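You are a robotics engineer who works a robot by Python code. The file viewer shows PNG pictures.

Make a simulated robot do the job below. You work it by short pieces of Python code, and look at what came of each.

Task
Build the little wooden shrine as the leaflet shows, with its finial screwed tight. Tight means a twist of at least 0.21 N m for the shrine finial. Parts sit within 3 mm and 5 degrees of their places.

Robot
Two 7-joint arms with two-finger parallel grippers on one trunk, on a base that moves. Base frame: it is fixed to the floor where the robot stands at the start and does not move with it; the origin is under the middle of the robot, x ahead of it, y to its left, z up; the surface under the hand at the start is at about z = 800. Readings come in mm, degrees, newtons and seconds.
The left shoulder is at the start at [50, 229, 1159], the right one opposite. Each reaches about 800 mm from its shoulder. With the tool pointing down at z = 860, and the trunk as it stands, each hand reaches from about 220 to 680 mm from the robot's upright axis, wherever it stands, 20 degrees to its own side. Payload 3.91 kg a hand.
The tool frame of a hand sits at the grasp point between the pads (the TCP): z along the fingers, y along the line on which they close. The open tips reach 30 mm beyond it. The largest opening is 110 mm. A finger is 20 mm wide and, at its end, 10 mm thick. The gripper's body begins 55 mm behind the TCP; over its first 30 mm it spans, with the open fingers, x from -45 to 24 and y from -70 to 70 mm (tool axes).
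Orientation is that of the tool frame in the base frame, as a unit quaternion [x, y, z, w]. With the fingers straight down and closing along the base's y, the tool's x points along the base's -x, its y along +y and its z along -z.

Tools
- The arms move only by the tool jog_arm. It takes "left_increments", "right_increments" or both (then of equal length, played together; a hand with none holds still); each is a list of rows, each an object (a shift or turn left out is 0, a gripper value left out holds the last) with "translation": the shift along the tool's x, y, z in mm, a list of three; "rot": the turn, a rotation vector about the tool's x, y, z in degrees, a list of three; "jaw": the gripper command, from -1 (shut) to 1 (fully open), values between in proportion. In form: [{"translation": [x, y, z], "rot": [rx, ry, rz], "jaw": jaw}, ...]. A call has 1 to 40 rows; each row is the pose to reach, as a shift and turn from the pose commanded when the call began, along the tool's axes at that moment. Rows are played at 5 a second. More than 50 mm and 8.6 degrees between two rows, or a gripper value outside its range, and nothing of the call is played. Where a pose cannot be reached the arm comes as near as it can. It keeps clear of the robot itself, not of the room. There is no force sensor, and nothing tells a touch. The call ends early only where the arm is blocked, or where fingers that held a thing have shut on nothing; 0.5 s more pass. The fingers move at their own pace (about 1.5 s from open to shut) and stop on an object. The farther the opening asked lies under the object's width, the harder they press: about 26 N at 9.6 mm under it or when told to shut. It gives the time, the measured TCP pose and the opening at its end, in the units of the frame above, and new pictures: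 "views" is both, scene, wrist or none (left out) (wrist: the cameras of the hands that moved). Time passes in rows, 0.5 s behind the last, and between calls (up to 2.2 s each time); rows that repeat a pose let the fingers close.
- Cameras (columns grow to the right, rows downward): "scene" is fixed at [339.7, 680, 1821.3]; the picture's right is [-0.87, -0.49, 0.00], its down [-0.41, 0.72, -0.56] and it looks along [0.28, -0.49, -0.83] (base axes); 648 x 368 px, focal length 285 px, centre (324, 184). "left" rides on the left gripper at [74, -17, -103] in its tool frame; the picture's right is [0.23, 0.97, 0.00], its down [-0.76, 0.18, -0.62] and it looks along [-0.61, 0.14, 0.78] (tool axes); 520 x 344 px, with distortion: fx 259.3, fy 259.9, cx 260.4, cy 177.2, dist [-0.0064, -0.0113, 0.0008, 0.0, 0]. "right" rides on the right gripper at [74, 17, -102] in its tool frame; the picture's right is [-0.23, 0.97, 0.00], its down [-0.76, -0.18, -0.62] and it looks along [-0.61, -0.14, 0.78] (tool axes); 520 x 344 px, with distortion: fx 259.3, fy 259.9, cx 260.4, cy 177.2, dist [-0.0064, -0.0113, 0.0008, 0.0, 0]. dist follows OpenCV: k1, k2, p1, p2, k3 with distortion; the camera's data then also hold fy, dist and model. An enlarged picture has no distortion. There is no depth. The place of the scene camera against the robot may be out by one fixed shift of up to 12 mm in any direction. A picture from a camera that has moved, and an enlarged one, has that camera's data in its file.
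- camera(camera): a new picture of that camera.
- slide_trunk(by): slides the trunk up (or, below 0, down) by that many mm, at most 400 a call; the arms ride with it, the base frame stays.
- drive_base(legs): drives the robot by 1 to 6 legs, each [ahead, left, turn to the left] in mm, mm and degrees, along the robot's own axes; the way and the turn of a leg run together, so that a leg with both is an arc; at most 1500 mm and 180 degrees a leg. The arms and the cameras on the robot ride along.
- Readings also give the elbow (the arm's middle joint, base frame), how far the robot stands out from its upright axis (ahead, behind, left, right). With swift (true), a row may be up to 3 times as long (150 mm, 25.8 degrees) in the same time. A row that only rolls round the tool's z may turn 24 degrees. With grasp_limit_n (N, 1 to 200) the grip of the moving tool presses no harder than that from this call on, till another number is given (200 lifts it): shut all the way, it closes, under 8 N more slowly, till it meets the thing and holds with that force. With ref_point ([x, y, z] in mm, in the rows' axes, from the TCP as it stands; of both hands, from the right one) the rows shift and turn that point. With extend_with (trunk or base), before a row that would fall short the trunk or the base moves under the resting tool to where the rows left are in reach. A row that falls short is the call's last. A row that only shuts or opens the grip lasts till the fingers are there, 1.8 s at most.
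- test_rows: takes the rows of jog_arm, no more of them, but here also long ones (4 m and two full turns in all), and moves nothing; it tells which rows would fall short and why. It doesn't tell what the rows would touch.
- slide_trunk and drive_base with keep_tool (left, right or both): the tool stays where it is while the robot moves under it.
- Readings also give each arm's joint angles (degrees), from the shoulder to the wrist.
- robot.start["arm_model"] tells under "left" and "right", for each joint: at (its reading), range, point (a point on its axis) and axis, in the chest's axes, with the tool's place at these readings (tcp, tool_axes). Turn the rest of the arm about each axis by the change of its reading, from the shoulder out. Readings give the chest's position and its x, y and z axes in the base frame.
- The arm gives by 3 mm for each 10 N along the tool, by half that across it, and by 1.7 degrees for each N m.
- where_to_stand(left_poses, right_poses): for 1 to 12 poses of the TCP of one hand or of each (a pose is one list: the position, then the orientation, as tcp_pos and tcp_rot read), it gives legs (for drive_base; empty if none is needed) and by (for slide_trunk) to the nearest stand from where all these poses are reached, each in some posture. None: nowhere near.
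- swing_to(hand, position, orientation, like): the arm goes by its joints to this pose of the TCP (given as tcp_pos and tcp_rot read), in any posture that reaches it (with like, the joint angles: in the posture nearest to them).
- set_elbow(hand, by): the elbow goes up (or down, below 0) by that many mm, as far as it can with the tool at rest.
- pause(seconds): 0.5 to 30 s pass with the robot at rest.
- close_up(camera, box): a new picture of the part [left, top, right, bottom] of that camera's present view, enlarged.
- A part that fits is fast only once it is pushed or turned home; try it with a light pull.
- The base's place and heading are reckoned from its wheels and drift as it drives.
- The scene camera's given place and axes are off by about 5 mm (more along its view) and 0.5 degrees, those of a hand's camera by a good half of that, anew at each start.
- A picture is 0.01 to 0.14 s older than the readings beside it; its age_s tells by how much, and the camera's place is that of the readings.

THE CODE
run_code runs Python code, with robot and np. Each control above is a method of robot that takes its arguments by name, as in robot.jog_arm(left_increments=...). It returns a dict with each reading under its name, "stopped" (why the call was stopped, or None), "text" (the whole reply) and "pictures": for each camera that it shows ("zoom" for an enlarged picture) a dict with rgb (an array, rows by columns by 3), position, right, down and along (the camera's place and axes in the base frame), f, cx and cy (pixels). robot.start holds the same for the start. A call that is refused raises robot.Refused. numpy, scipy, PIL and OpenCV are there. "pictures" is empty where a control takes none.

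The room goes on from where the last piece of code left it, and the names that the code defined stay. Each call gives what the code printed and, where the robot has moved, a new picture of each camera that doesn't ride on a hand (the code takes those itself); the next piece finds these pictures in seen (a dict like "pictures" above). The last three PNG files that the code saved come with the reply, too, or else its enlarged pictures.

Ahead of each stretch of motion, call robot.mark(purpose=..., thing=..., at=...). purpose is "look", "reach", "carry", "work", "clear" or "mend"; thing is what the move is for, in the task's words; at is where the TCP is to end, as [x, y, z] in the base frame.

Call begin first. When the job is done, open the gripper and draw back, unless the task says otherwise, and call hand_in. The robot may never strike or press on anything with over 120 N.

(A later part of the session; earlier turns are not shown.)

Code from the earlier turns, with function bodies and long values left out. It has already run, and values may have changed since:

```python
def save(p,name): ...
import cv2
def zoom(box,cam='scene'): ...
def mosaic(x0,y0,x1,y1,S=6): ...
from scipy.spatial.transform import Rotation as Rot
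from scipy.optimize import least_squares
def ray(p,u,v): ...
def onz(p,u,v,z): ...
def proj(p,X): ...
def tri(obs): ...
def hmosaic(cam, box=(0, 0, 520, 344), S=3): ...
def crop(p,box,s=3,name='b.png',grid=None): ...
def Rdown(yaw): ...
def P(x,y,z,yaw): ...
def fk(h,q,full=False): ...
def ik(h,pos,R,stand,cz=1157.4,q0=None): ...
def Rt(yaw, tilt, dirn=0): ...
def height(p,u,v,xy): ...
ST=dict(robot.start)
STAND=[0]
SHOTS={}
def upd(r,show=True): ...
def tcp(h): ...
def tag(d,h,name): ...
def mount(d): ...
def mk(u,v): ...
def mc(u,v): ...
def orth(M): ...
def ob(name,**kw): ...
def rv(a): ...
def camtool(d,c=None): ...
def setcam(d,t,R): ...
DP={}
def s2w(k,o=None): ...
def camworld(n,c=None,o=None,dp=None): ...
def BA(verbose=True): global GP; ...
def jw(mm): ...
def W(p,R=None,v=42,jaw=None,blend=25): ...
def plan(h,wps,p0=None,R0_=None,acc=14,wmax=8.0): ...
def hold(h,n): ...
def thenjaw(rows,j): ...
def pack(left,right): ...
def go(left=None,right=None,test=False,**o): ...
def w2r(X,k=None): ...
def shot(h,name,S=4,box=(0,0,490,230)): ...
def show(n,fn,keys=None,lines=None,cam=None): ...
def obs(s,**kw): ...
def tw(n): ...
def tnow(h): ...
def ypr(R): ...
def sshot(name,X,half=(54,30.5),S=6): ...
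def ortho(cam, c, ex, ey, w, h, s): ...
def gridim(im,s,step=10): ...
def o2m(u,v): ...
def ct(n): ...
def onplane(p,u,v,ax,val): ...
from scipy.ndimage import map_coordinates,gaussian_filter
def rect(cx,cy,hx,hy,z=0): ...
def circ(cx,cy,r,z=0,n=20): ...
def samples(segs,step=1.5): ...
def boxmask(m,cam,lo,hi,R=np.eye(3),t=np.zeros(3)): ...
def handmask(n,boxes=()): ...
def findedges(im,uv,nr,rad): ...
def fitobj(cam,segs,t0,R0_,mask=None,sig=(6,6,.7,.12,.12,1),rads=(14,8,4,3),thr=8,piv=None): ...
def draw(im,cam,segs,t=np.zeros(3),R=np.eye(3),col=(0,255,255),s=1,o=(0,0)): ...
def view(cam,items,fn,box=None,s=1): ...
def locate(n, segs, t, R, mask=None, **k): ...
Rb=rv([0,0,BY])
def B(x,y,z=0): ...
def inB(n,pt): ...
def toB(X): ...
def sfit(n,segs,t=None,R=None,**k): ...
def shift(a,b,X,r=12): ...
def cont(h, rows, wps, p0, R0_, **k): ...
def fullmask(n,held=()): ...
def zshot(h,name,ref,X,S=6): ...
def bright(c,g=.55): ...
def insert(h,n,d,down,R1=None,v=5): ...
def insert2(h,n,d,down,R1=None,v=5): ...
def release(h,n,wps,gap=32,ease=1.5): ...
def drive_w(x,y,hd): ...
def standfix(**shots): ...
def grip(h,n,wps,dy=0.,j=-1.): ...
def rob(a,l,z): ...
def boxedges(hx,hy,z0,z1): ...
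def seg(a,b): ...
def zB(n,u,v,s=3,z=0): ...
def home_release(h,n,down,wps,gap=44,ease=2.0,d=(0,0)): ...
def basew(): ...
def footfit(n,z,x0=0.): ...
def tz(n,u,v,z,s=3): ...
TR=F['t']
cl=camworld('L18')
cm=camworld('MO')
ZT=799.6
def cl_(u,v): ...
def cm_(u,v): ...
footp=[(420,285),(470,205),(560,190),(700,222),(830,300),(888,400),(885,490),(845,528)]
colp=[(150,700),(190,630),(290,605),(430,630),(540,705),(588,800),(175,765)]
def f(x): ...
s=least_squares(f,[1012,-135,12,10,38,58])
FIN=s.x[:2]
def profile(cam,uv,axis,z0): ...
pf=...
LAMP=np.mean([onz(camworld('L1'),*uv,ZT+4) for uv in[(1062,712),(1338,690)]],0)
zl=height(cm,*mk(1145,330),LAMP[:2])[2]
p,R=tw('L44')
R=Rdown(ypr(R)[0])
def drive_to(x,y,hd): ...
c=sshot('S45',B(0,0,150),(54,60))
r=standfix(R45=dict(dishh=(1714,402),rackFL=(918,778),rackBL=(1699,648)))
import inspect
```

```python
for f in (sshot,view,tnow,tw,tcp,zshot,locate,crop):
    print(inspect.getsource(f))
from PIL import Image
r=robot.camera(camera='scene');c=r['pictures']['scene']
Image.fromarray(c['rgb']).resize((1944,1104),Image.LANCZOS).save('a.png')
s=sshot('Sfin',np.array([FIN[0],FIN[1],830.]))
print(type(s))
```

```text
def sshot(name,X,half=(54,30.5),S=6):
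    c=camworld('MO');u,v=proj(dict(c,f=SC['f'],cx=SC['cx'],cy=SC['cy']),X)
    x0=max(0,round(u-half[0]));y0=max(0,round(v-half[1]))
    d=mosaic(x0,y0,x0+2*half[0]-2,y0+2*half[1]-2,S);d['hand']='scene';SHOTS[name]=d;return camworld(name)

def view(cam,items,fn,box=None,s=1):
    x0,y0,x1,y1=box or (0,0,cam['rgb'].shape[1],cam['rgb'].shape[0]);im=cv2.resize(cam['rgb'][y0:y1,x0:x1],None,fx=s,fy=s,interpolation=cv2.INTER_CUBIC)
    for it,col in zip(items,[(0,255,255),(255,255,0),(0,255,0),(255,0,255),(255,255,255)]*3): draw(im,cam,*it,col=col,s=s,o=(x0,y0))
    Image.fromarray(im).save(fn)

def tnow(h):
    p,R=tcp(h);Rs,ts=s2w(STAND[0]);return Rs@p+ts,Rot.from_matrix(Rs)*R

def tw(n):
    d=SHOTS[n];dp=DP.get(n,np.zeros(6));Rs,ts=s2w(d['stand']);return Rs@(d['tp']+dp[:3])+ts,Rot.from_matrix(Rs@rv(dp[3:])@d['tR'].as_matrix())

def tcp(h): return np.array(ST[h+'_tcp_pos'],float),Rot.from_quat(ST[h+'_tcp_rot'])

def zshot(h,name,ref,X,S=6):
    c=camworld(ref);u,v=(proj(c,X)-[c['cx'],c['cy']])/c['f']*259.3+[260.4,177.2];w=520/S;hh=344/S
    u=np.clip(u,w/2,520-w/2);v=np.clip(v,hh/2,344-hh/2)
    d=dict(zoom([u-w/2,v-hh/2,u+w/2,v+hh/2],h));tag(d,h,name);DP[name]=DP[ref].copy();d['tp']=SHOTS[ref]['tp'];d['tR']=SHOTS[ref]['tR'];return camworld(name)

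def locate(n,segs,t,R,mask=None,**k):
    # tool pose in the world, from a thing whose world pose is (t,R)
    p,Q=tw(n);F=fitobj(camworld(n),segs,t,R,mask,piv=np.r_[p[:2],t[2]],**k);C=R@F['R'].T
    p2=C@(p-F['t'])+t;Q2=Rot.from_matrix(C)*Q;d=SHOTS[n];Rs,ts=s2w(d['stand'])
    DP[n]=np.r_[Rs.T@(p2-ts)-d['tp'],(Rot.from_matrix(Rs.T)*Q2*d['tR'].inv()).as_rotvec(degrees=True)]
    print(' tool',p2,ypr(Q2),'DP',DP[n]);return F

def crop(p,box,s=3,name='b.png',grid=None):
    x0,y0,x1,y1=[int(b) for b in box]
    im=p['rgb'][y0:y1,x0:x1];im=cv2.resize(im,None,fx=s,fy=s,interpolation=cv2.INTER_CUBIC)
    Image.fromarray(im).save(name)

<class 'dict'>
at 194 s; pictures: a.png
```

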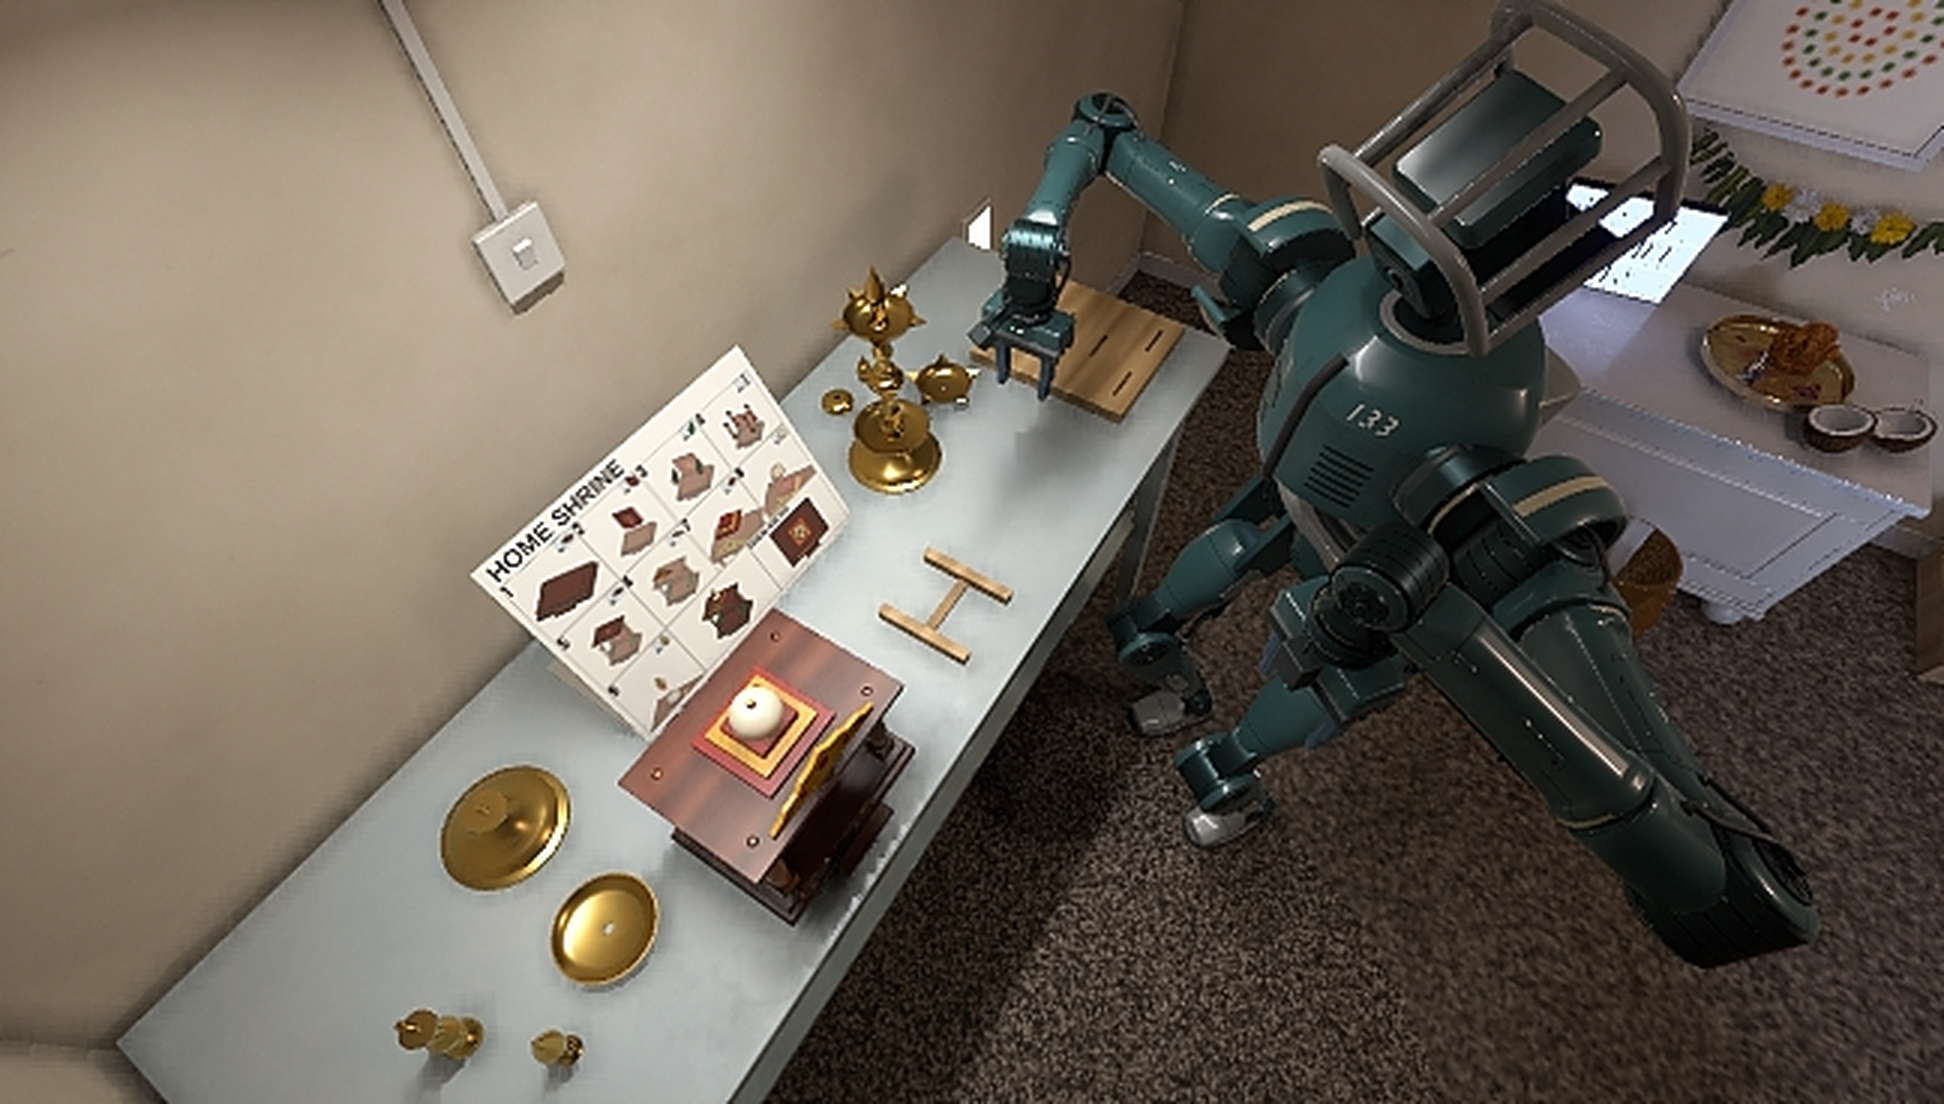

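```python
z=robot.close_up(camera='scene',box=[185,185,293,246])['pictures']['zoom']
Image.fromarray(cv2.resize(z['rgb'],None,fx=2.5,fy=2.5,interpolation=cv2.INTER_CUBIC)).save('a.png')
X=np.array([FIN[0],FIN[1],825.])
tiles=[]
for n,d in SHOTS.items():
    try:
        if d.get('hand')=='scene': continue
        c=camworld(n);u,v=proj(c,X)
        dep=(X-c['position'])@c['along']
        H,Wd=c['rgb'].shape[:2]
        if dep>0 and 60<u<Wd-60 and 60<v<H-60:
            print(n,int(u),int(v),int(dep))
            t=c['rgb'][max(0,int(v)-110):int(v)+110,max(0,int(u)-110):int(u)+110]
            tiles.append(cv2.resize(t,(440,440),interpolation=cv2.INTER_CUBIC))
    except Exception as e: print(n,'err',e)
if tiles:
    tiles=tiles[:8]
    while len(tiles)%4: tiles.append(np.zeros_like(tiles[0]))
    Image.fromarray(np.vstack([np.hstack(tiles[i:i+4]) for i in range(0,len(tiles),4)])).save('b.png')
p,R=tnow('right');R=Rdown(ypr(R)[0]);print(p,ypr(R))
rows=plan('right',[W((780,-190,1000),-92.7,blend=60),W((890,-215,965),-92.7,jaw=jw(46),blend=60),W((FIN[0],FIN[1],915),-92.7,blend=20),W((FIN[0],FIN[1],834.6),-92.7,v=20)],p,R)
go(right=rows,test=True)
```

```text
L0 396 1046 708
L1 928 885 605
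L18 403 728 306
[ 691.06  -80.31 1019.1 ] [-91.44   0.     0.  ]
17 rows: every row is in reach
at 194 s; pictures: scene, a.png, b.png
```

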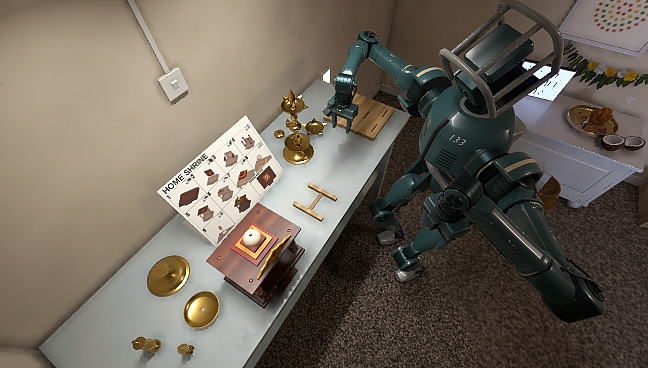

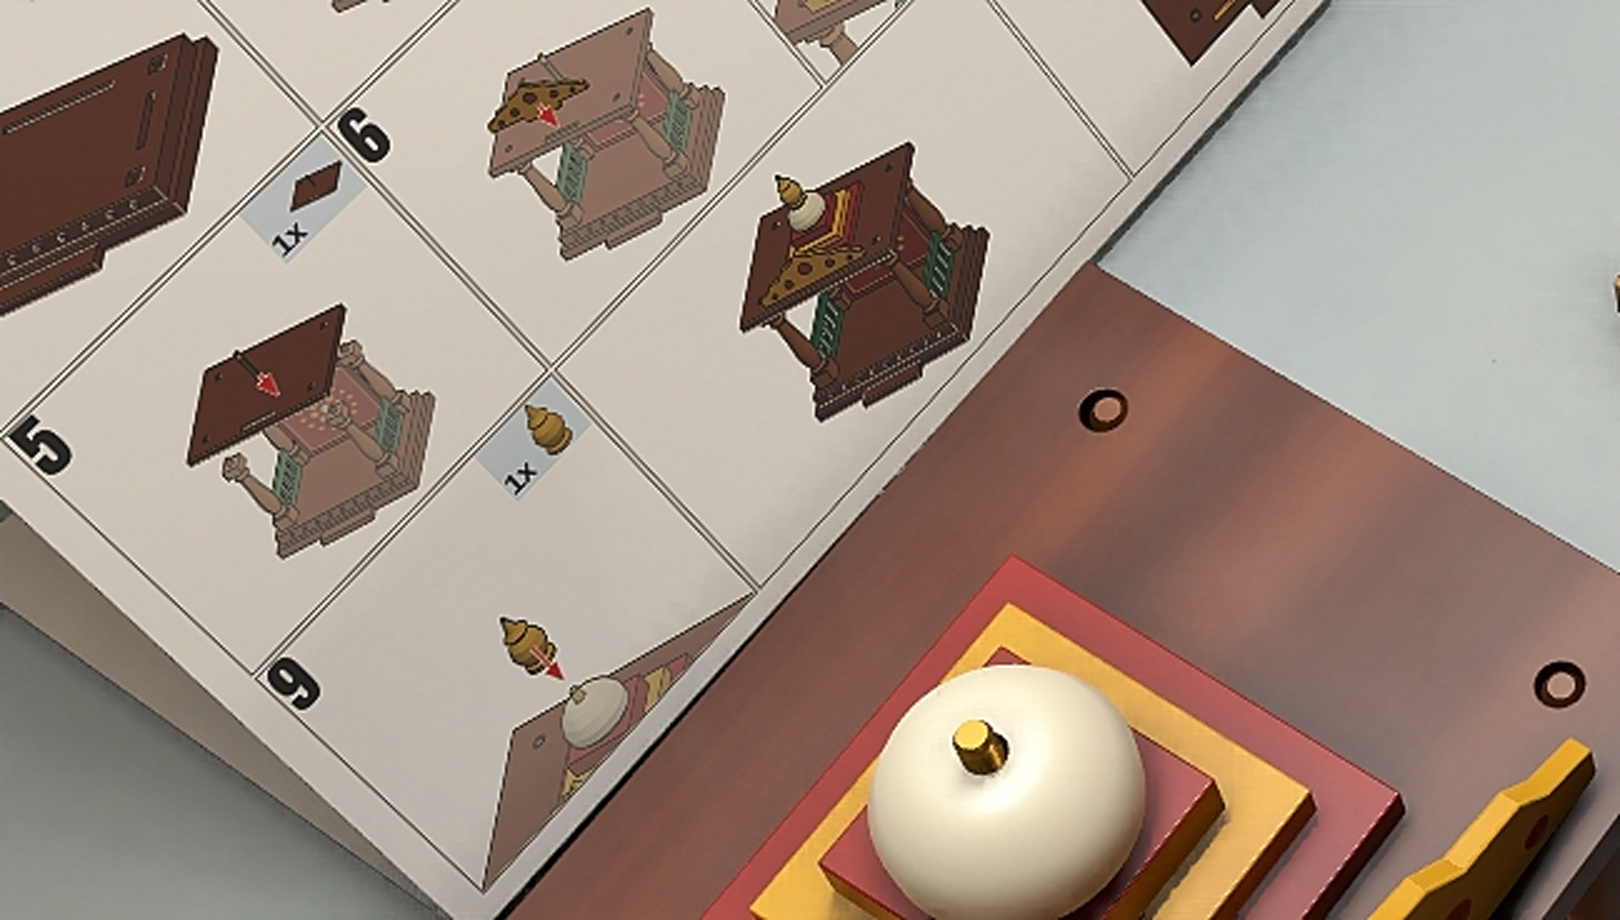

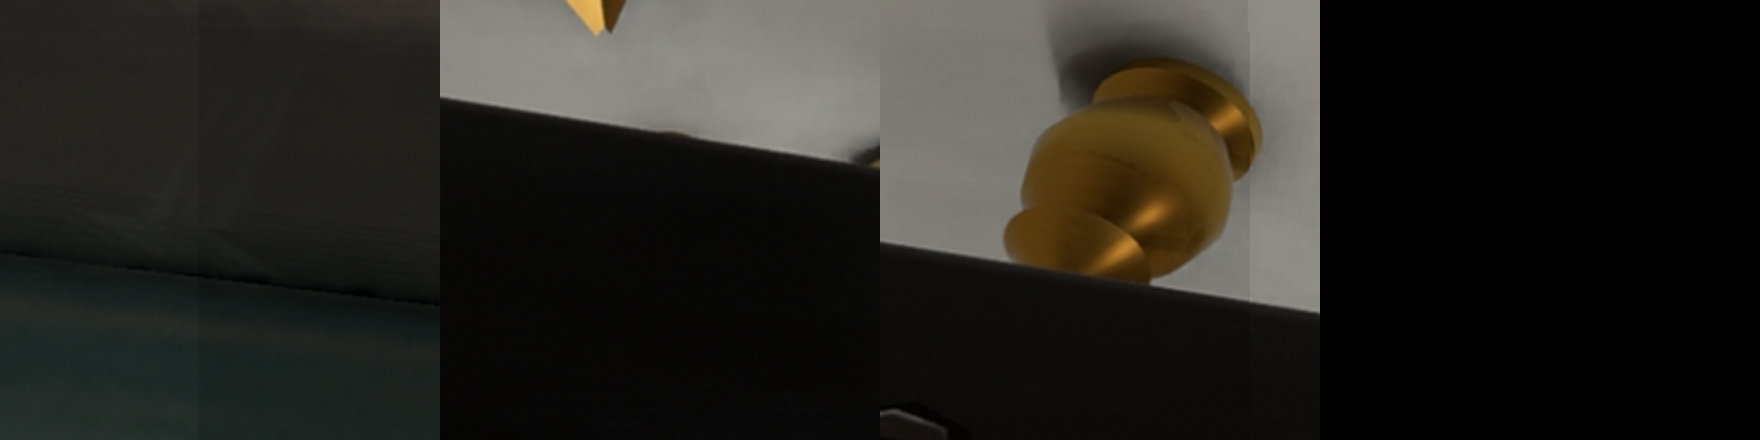

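```python
robot.mark(purpose='reach',thing='shrine finial',at=[float(FIN[0]),float(FIN[1]),834.6])
p,R=tnow('right');R=Rdown(ypr(R)[0])
rows=plan('right',[W((775,-200,1000),-92.7,blend=60),W((895,-232,965),-92.7,jaw=jw(46),blend=60),W((FIN[0],FIN[1],915),-92.7,blend=20),W((FIN[0],FIN[1],880),-92.7,v=20)],p,R)
r=go(right=rows)
shot('right','R46');DP['R46']=np.zeros(6)
print(tw('R46')[0],ypr(tw('R46')[1]))
c=camworld('R46')
FM=circ(0,0,0,12)+circ(0,0,3,12) if False else None
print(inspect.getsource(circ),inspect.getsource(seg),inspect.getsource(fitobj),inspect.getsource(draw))
show('R46','a.png')
cz=zshot('right','Z46','R46',np.array([FIN[0],FIN[1],825.]))
Image.fromarray(cv2.resize(cz['rgb'],None,fx=3,fy=3,interpolation=cv2.INTER_CUBIC)).save('b.png')
print(proj(c,np.array([[FIN[0],FIN[1],ZT],[FIN[0],FIN[1],ZT+52.5]])))
```

```text
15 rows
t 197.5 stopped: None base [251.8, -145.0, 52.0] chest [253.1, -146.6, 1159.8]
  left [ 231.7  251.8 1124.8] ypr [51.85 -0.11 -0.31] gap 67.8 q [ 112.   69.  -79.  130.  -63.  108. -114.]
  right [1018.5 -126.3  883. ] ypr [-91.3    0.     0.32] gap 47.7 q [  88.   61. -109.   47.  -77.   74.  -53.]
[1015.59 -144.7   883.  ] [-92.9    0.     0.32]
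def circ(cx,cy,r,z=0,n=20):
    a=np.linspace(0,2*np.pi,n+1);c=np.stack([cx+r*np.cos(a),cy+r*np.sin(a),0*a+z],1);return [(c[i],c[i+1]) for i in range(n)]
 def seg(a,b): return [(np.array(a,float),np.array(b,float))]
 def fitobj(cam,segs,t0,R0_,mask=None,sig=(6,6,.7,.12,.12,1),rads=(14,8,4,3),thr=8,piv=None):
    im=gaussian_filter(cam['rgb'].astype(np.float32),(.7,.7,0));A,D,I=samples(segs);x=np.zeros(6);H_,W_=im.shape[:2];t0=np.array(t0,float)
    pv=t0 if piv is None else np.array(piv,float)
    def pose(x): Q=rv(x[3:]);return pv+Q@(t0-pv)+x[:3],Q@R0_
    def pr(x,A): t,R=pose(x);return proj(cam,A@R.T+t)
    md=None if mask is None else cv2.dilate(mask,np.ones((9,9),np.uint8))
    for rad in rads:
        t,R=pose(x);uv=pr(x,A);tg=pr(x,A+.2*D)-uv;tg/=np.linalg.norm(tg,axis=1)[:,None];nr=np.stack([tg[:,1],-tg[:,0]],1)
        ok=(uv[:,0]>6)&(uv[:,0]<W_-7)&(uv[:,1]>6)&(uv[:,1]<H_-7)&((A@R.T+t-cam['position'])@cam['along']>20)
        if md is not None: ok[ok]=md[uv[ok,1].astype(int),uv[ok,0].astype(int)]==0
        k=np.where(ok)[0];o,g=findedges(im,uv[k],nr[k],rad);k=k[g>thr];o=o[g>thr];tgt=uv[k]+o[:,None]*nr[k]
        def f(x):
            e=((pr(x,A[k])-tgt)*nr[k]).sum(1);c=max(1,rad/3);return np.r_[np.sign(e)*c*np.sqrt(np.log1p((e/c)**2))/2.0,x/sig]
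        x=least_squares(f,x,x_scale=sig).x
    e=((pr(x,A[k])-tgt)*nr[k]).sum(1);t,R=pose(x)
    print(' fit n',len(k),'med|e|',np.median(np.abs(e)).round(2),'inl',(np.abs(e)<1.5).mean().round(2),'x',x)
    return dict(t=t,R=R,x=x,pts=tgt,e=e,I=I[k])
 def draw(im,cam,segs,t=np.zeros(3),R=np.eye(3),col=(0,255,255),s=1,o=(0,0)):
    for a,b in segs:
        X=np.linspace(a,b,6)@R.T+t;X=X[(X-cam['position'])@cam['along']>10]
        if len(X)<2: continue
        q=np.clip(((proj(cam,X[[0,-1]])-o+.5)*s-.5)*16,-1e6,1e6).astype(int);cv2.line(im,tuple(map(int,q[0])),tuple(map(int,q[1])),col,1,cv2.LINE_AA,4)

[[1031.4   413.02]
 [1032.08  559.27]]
at 197 s; pictures: scene, a.png, b.png
```

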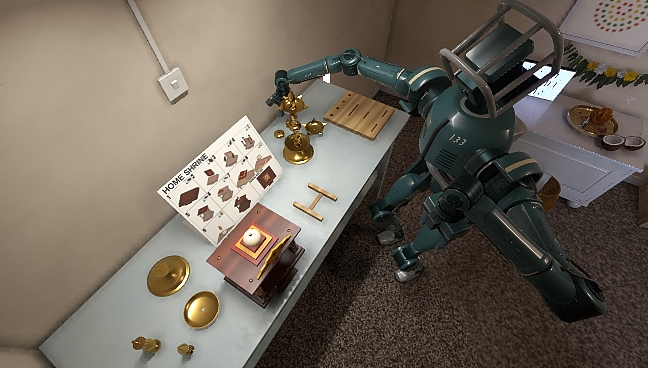

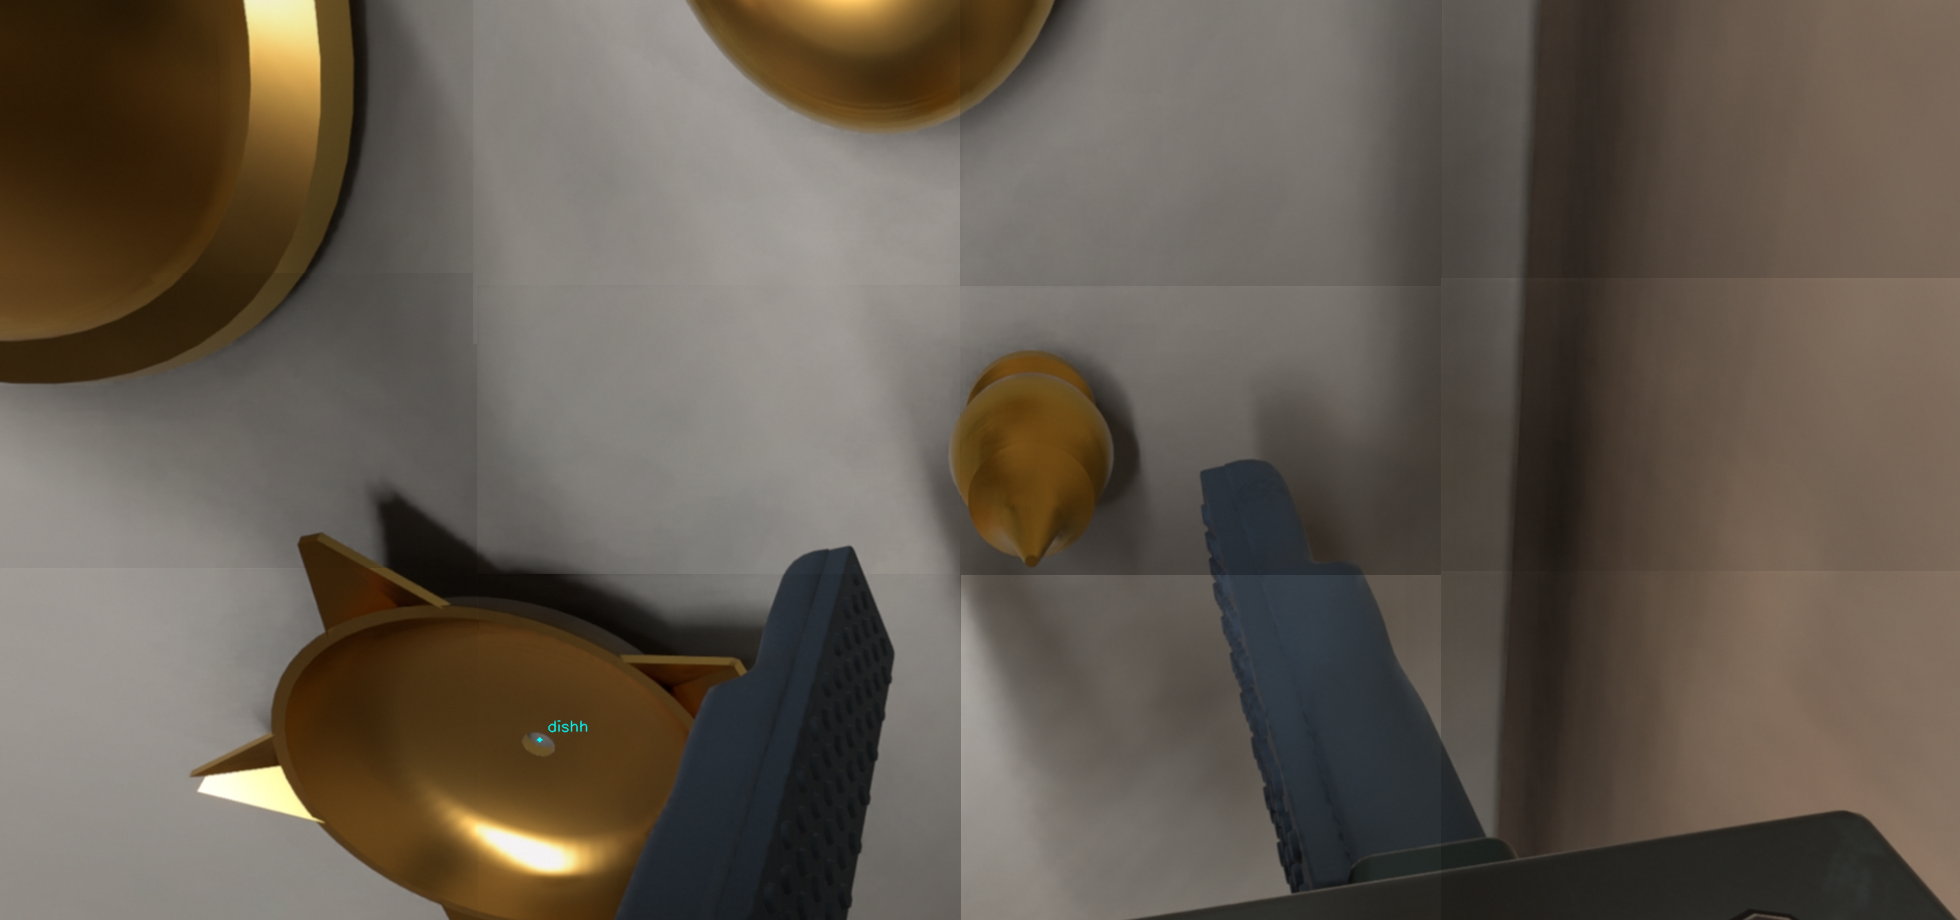

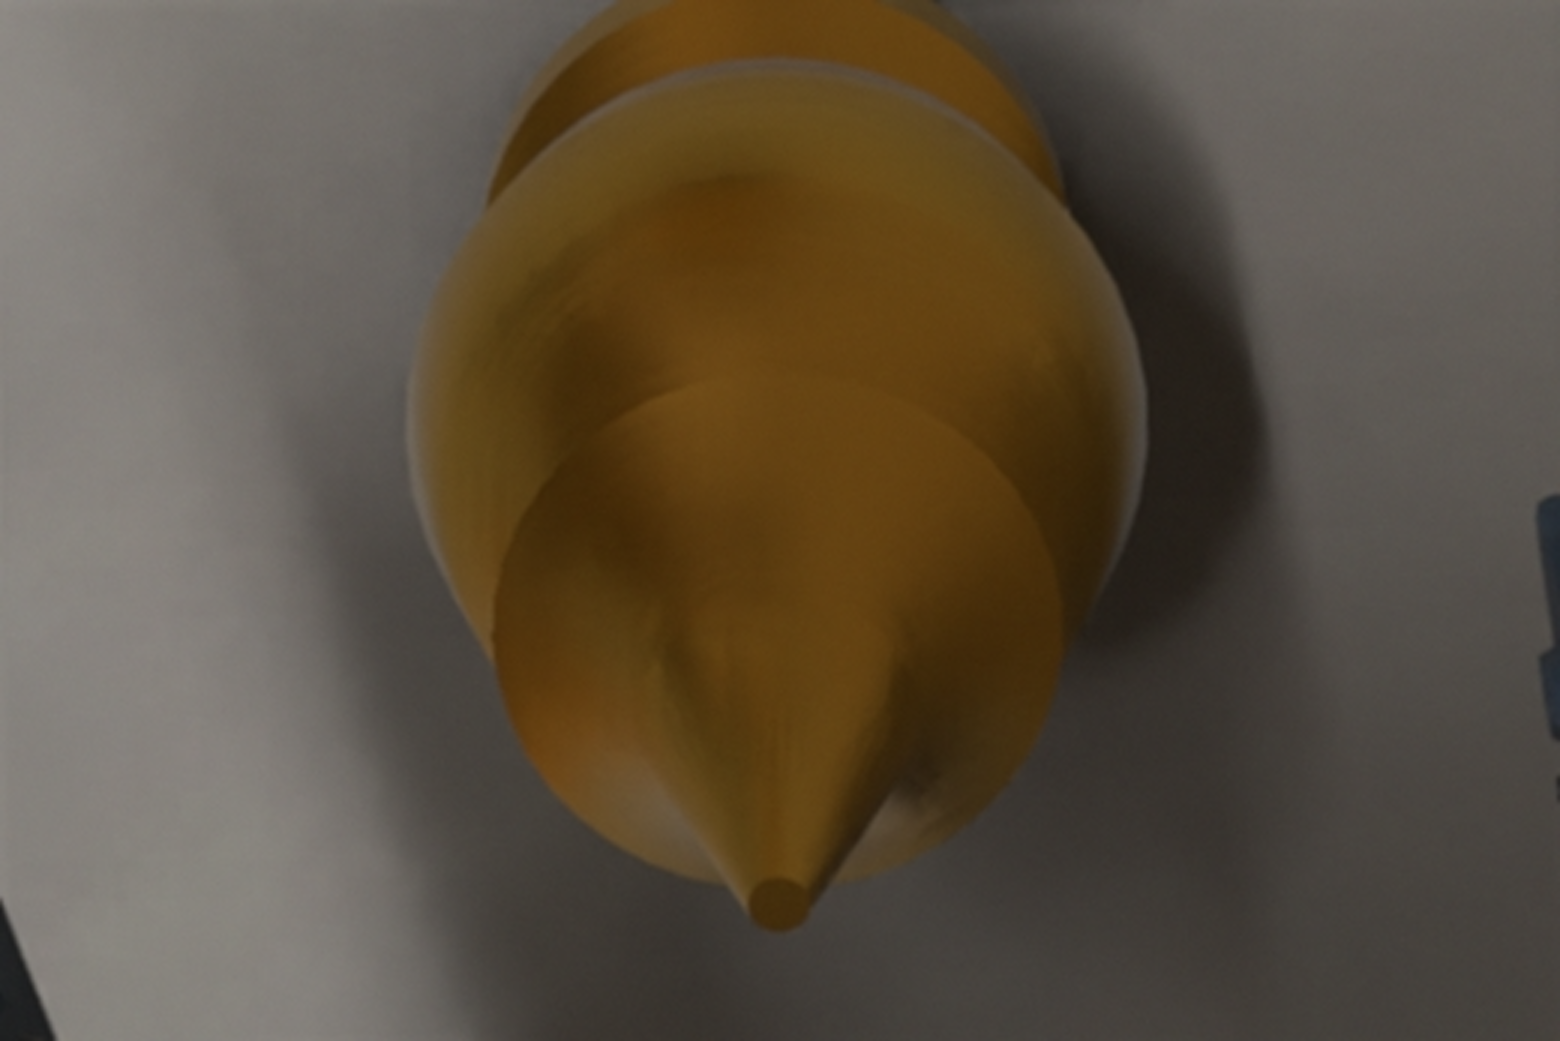

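```python
cz=zshot('right','Z46b','R46',np.array([FIN[0],FIN[1],819.]))
p,R=tw('R46')
rows=plan('right',[W((FIN[0],FIN[1],834.6),-92.7,v=20,jaw=jw(40))],p,Rdown(ypr(R)[0]))
r=go(right=rows)
shot('right','R47');DP['R47']=np.zeros(6)
print(tw('R47')[0],ypr(tw('R47')[1]))
show('R47','a.png')
c=camworld('R47')
print(proj(c,np.array([[FIN[0],FIN[1],ZT],[FIN[0],FIN[1],ZT+52.5]])))
crop(c,(860,420,1220,860),3,'b.png')
```

```text
4 rows
t 198.6 stopped: None base [251.8, -145.0, 52.0] chest [253.1, -146.6, 1159.8]
  left [ 231.7  251.8 1124.8] ypr [51.85 -0.11 -0.31] gap 67.8 q [ 112.   69.  -79.  130.  -63.  108. -114.]
  right [1017.4 -125.7  833.8] ypr [-91.3    0.     0.32] gap 41.1 q [  81.   58. -108.   42.  -74.   69.  -55.]
[1014.5  -144.07  833.8 ] [-92.9    0.     0.32]
[[1040.3   549.54]
 [1044.49  796.03]]
at 199 s; pictures: scene, a.png, b.png
```

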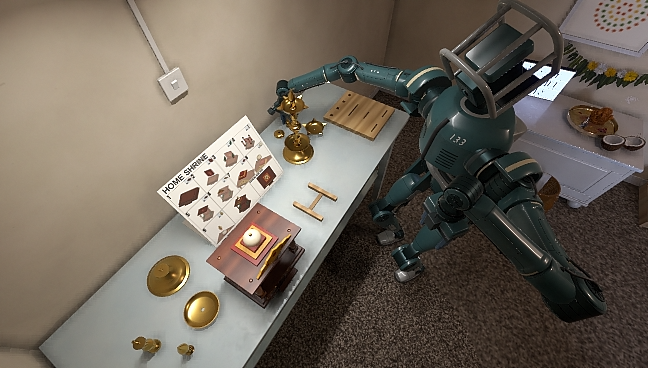

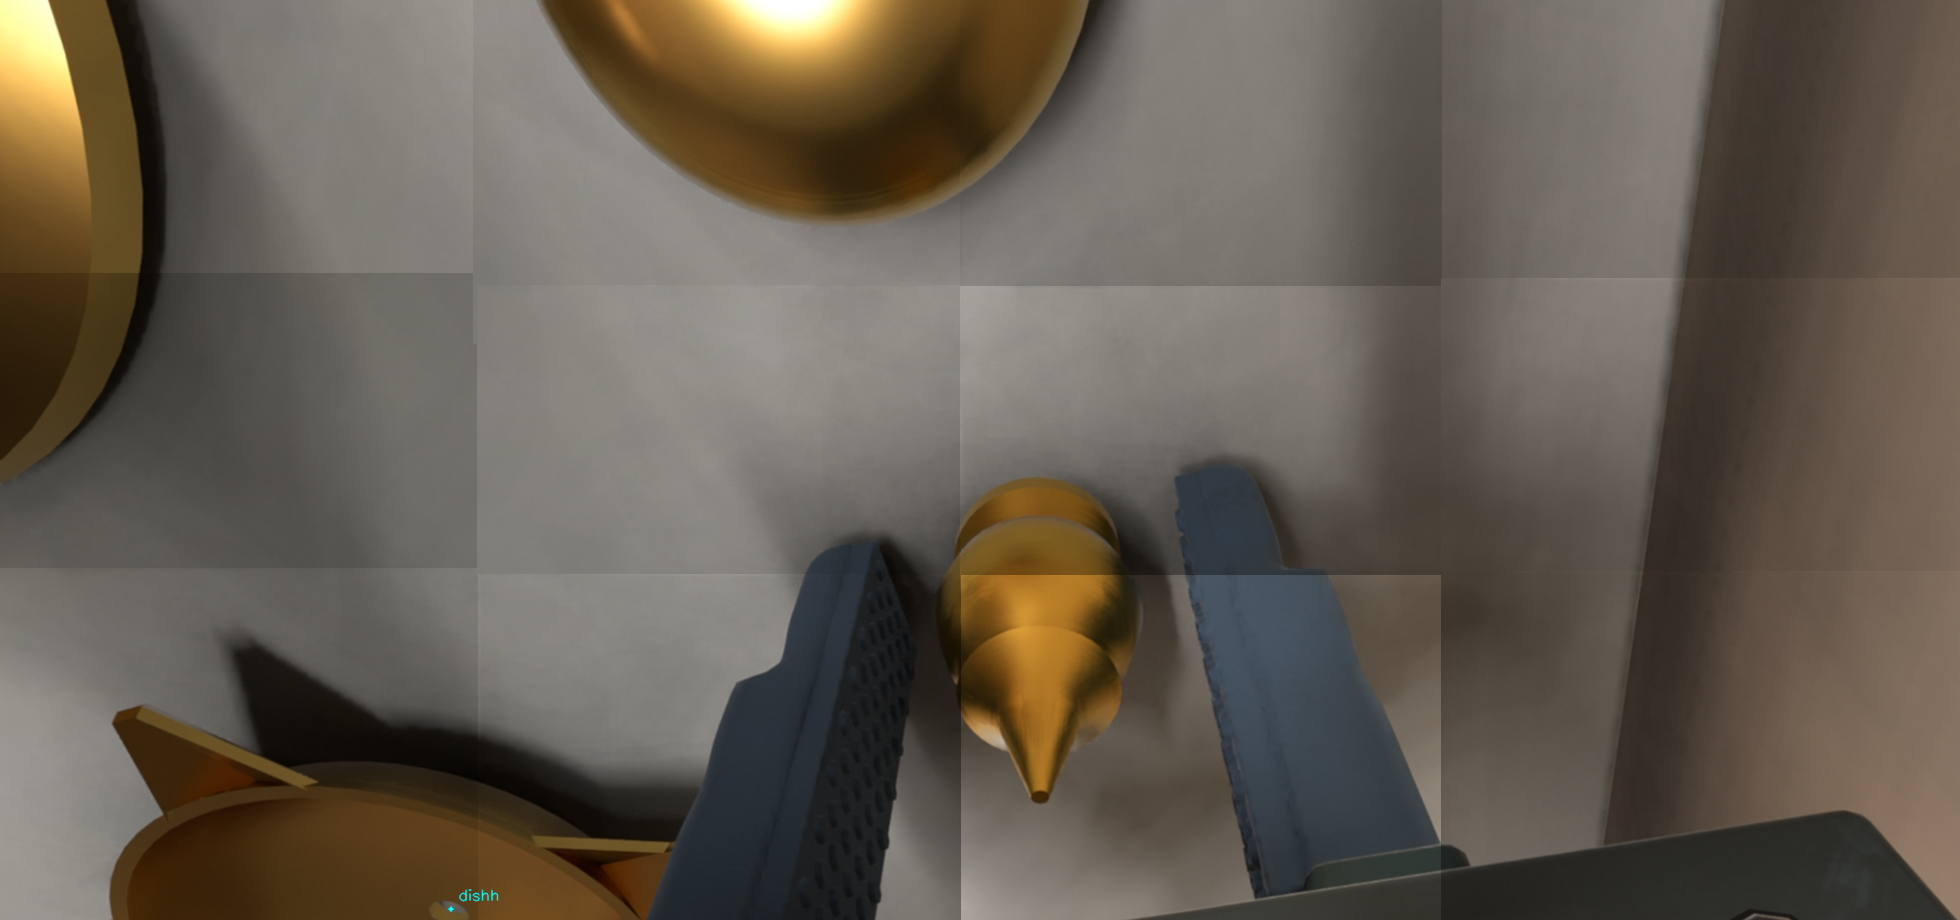

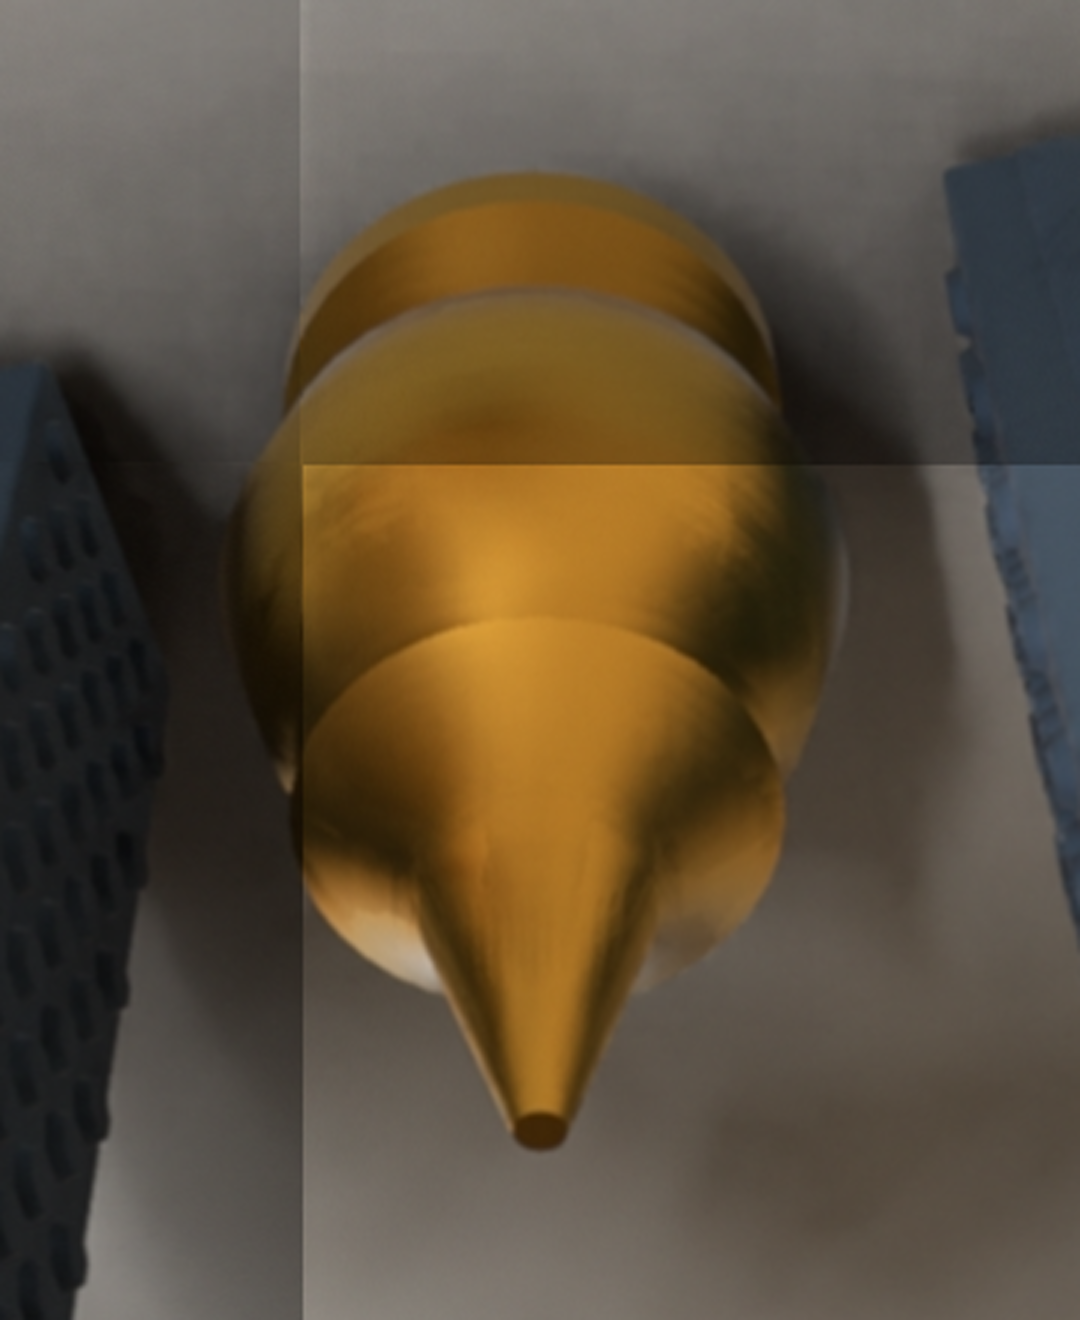

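```python
za=zshot('right','Z47a','R47',np.array([FIN[0],FIN[1],806.]))
zb=zshot('right','Z47b','R47',np.array([FIN[0],FIN[1],836.]))
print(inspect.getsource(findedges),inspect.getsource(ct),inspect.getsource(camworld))
def arc(r,z,a0,a1,n=24):
    a=np.radians(np.linspace(a0,a1,n));return np.stack([r*np.cos(a),r*np.sin(a),0*a+z],1),np.stack([-np.sin(a),np.cos(a),0*a],1)
def finpts(d,az):
    rf,h1,rc,hc,rt,H=d
    L=[arc(rf,0,az-55,az+55),arc(rf,h1,az-55,az+55),arc(rc,hc,az-140,az+140,60),arc(rt,H,az-180,az+170,24)]
    return np.vstack([l[0] for l in L]),np.vstack([l[1] for l in L])
def camoff(c,o): return dict(c,position=np.array(c['position'])+o)
cams=[(camworld('Z46'),0),(camworld('Z46b'),0),(za,1),(zb,1)]
x=np.r_[FIN[0]-.3,FIN[1],11.7,2.5,9.8,33,.75,52.5,np.zeros(6)]
x[8:11]=[-.3,0,0];x[11:14]=[.2,0,0]
AZ=np.degrees(np.arctan2(za['position'][1]-FIN[1],za['position'][0]-FIN[0]))
for rad in (7,4,3,2.5):
    T=[]
    for c,i in cams:
        im=gaussian_filter(c['rgb'].astype(np.float32),(.7,.7,0));A,D=finpts(x[2:8],AZ);o=np.r_[x[:2],ZT];cc=camoff(c,x[8+3*i:11+3*i])
        uv=proj(cc,A+o);tg=proj(cc,A+o+.05*D)-uv;tg/=np.linalg.norm(tg,axis=1)[:,None];nr=np.stack([tg[:,1],-tg[:,0]],1)
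        k=np.where((uv[:,0]>8)&(uv[:,0]<im.shape[1]-9)&(uv[:,1]>8)&(uv[:,1]<im.shape[0]-9))[0]
        oo,g=findedges(im,uv[k],nr[k],rad);m=g>4;k=k[m];T.append((k,uv[k]+oo[m][:,None]*nr[k],nr[k]))
    def f(x):
        A,D=finpts(x[2:8],AZ);o=np.r_[x[:2],ZT];r=[x[8:]/[.7,.7,1.5,.7,.7,1.0]]
        for (c,i),(k,t,nr) in zip(cams,T): r.append(((proj(camoff(c,x[8+3*i:11+3*i]),A[k]+o)-t)*nr).sum(1)/1.0)
        return np.concatenate(r)
    s=least_squares(f,x,loss='cauchy',f_scale=1.0);x=s.x;print(x,np.median(np.abs(s.fun)))
print('sd',np.sqrt(np.diag(np.linalg.inv(s.jac.T@s.jac))))
FD=x[2:8].copy()
p,R=tw('R47');print('finial foot in tool',R.inv().apply(np.r_[x[:2],ZT]-p-x[11:14]),'bulb',R.inv().apply(np.r_[x[:2],ZT+17]-p-x[11:14]))
ims=[]
for c,i in cams:
    im=cv2.resize(c['rgb'][:340,120:400],None,fx=3,fy=3,interpolation=cv2.INTER_CUBIC);A,D=finpts(x[2:8],AZ)
    for u,v in proj(camoff(c,x[8+3*i:11+3*i]),A+np.r_[x[:2],ZT]): cv2.circle(im,(int((u-120+.5)*3),int((v+.5)*3)),1,(0,255,255),-1)
    ims.append(im)
Image.fromarray(np.hstack(ims[:2])).save('a.png');Image.fromarray(np.hstack(ims[2:])).save('b.png')
```

```text
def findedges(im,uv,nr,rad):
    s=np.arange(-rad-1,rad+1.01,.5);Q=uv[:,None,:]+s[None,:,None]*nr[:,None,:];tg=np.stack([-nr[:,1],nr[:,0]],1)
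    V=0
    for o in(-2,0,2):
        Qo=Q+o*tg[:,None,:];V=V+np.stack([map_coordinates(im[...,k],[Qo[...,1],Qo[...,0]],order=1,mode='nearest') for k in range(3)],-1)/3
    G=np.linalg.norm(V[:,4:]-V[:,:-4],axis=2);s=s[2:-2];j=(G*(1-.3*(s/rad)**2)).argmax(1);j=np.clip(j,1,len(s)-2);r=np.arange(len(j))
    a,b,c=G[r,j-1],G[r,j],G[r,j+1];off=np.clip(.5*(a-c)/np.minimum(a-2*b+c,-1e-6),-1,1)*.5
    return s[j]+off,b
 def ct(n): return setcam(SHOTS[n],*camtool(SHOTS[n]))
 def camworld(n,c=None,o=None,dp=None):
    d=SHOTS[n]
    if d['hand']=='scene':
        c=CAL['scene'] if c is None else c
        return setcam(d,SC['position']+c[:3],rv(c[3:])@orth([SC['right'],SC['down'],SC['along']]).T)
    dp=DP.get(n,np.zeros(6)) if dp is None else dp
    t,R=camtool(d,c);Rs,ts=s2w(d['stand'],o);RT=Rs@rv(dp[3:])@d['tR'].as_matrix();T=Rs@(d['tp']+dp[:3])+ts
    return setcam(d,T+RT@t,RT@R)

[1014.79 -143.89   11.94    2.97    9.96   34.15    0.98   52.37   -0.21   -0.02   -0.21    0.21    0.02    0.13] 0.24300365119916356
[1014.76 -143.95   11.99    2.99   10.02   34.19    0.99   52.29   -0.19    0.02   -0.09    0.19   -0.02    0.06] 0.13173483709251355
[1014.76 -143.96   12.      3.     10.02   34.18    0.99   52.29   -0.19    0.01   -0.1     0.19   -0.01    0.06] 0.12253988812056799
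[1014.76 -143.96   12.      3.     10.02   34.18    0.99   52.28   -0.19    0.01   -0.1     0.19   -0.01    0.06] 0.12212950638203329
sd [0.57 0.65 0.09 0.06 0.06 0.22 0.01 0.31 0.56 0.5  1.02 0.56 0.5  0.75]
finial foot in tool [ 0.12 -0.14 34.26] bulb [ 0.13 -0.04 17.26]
at 199 s; pictures: a.png, b.png
```

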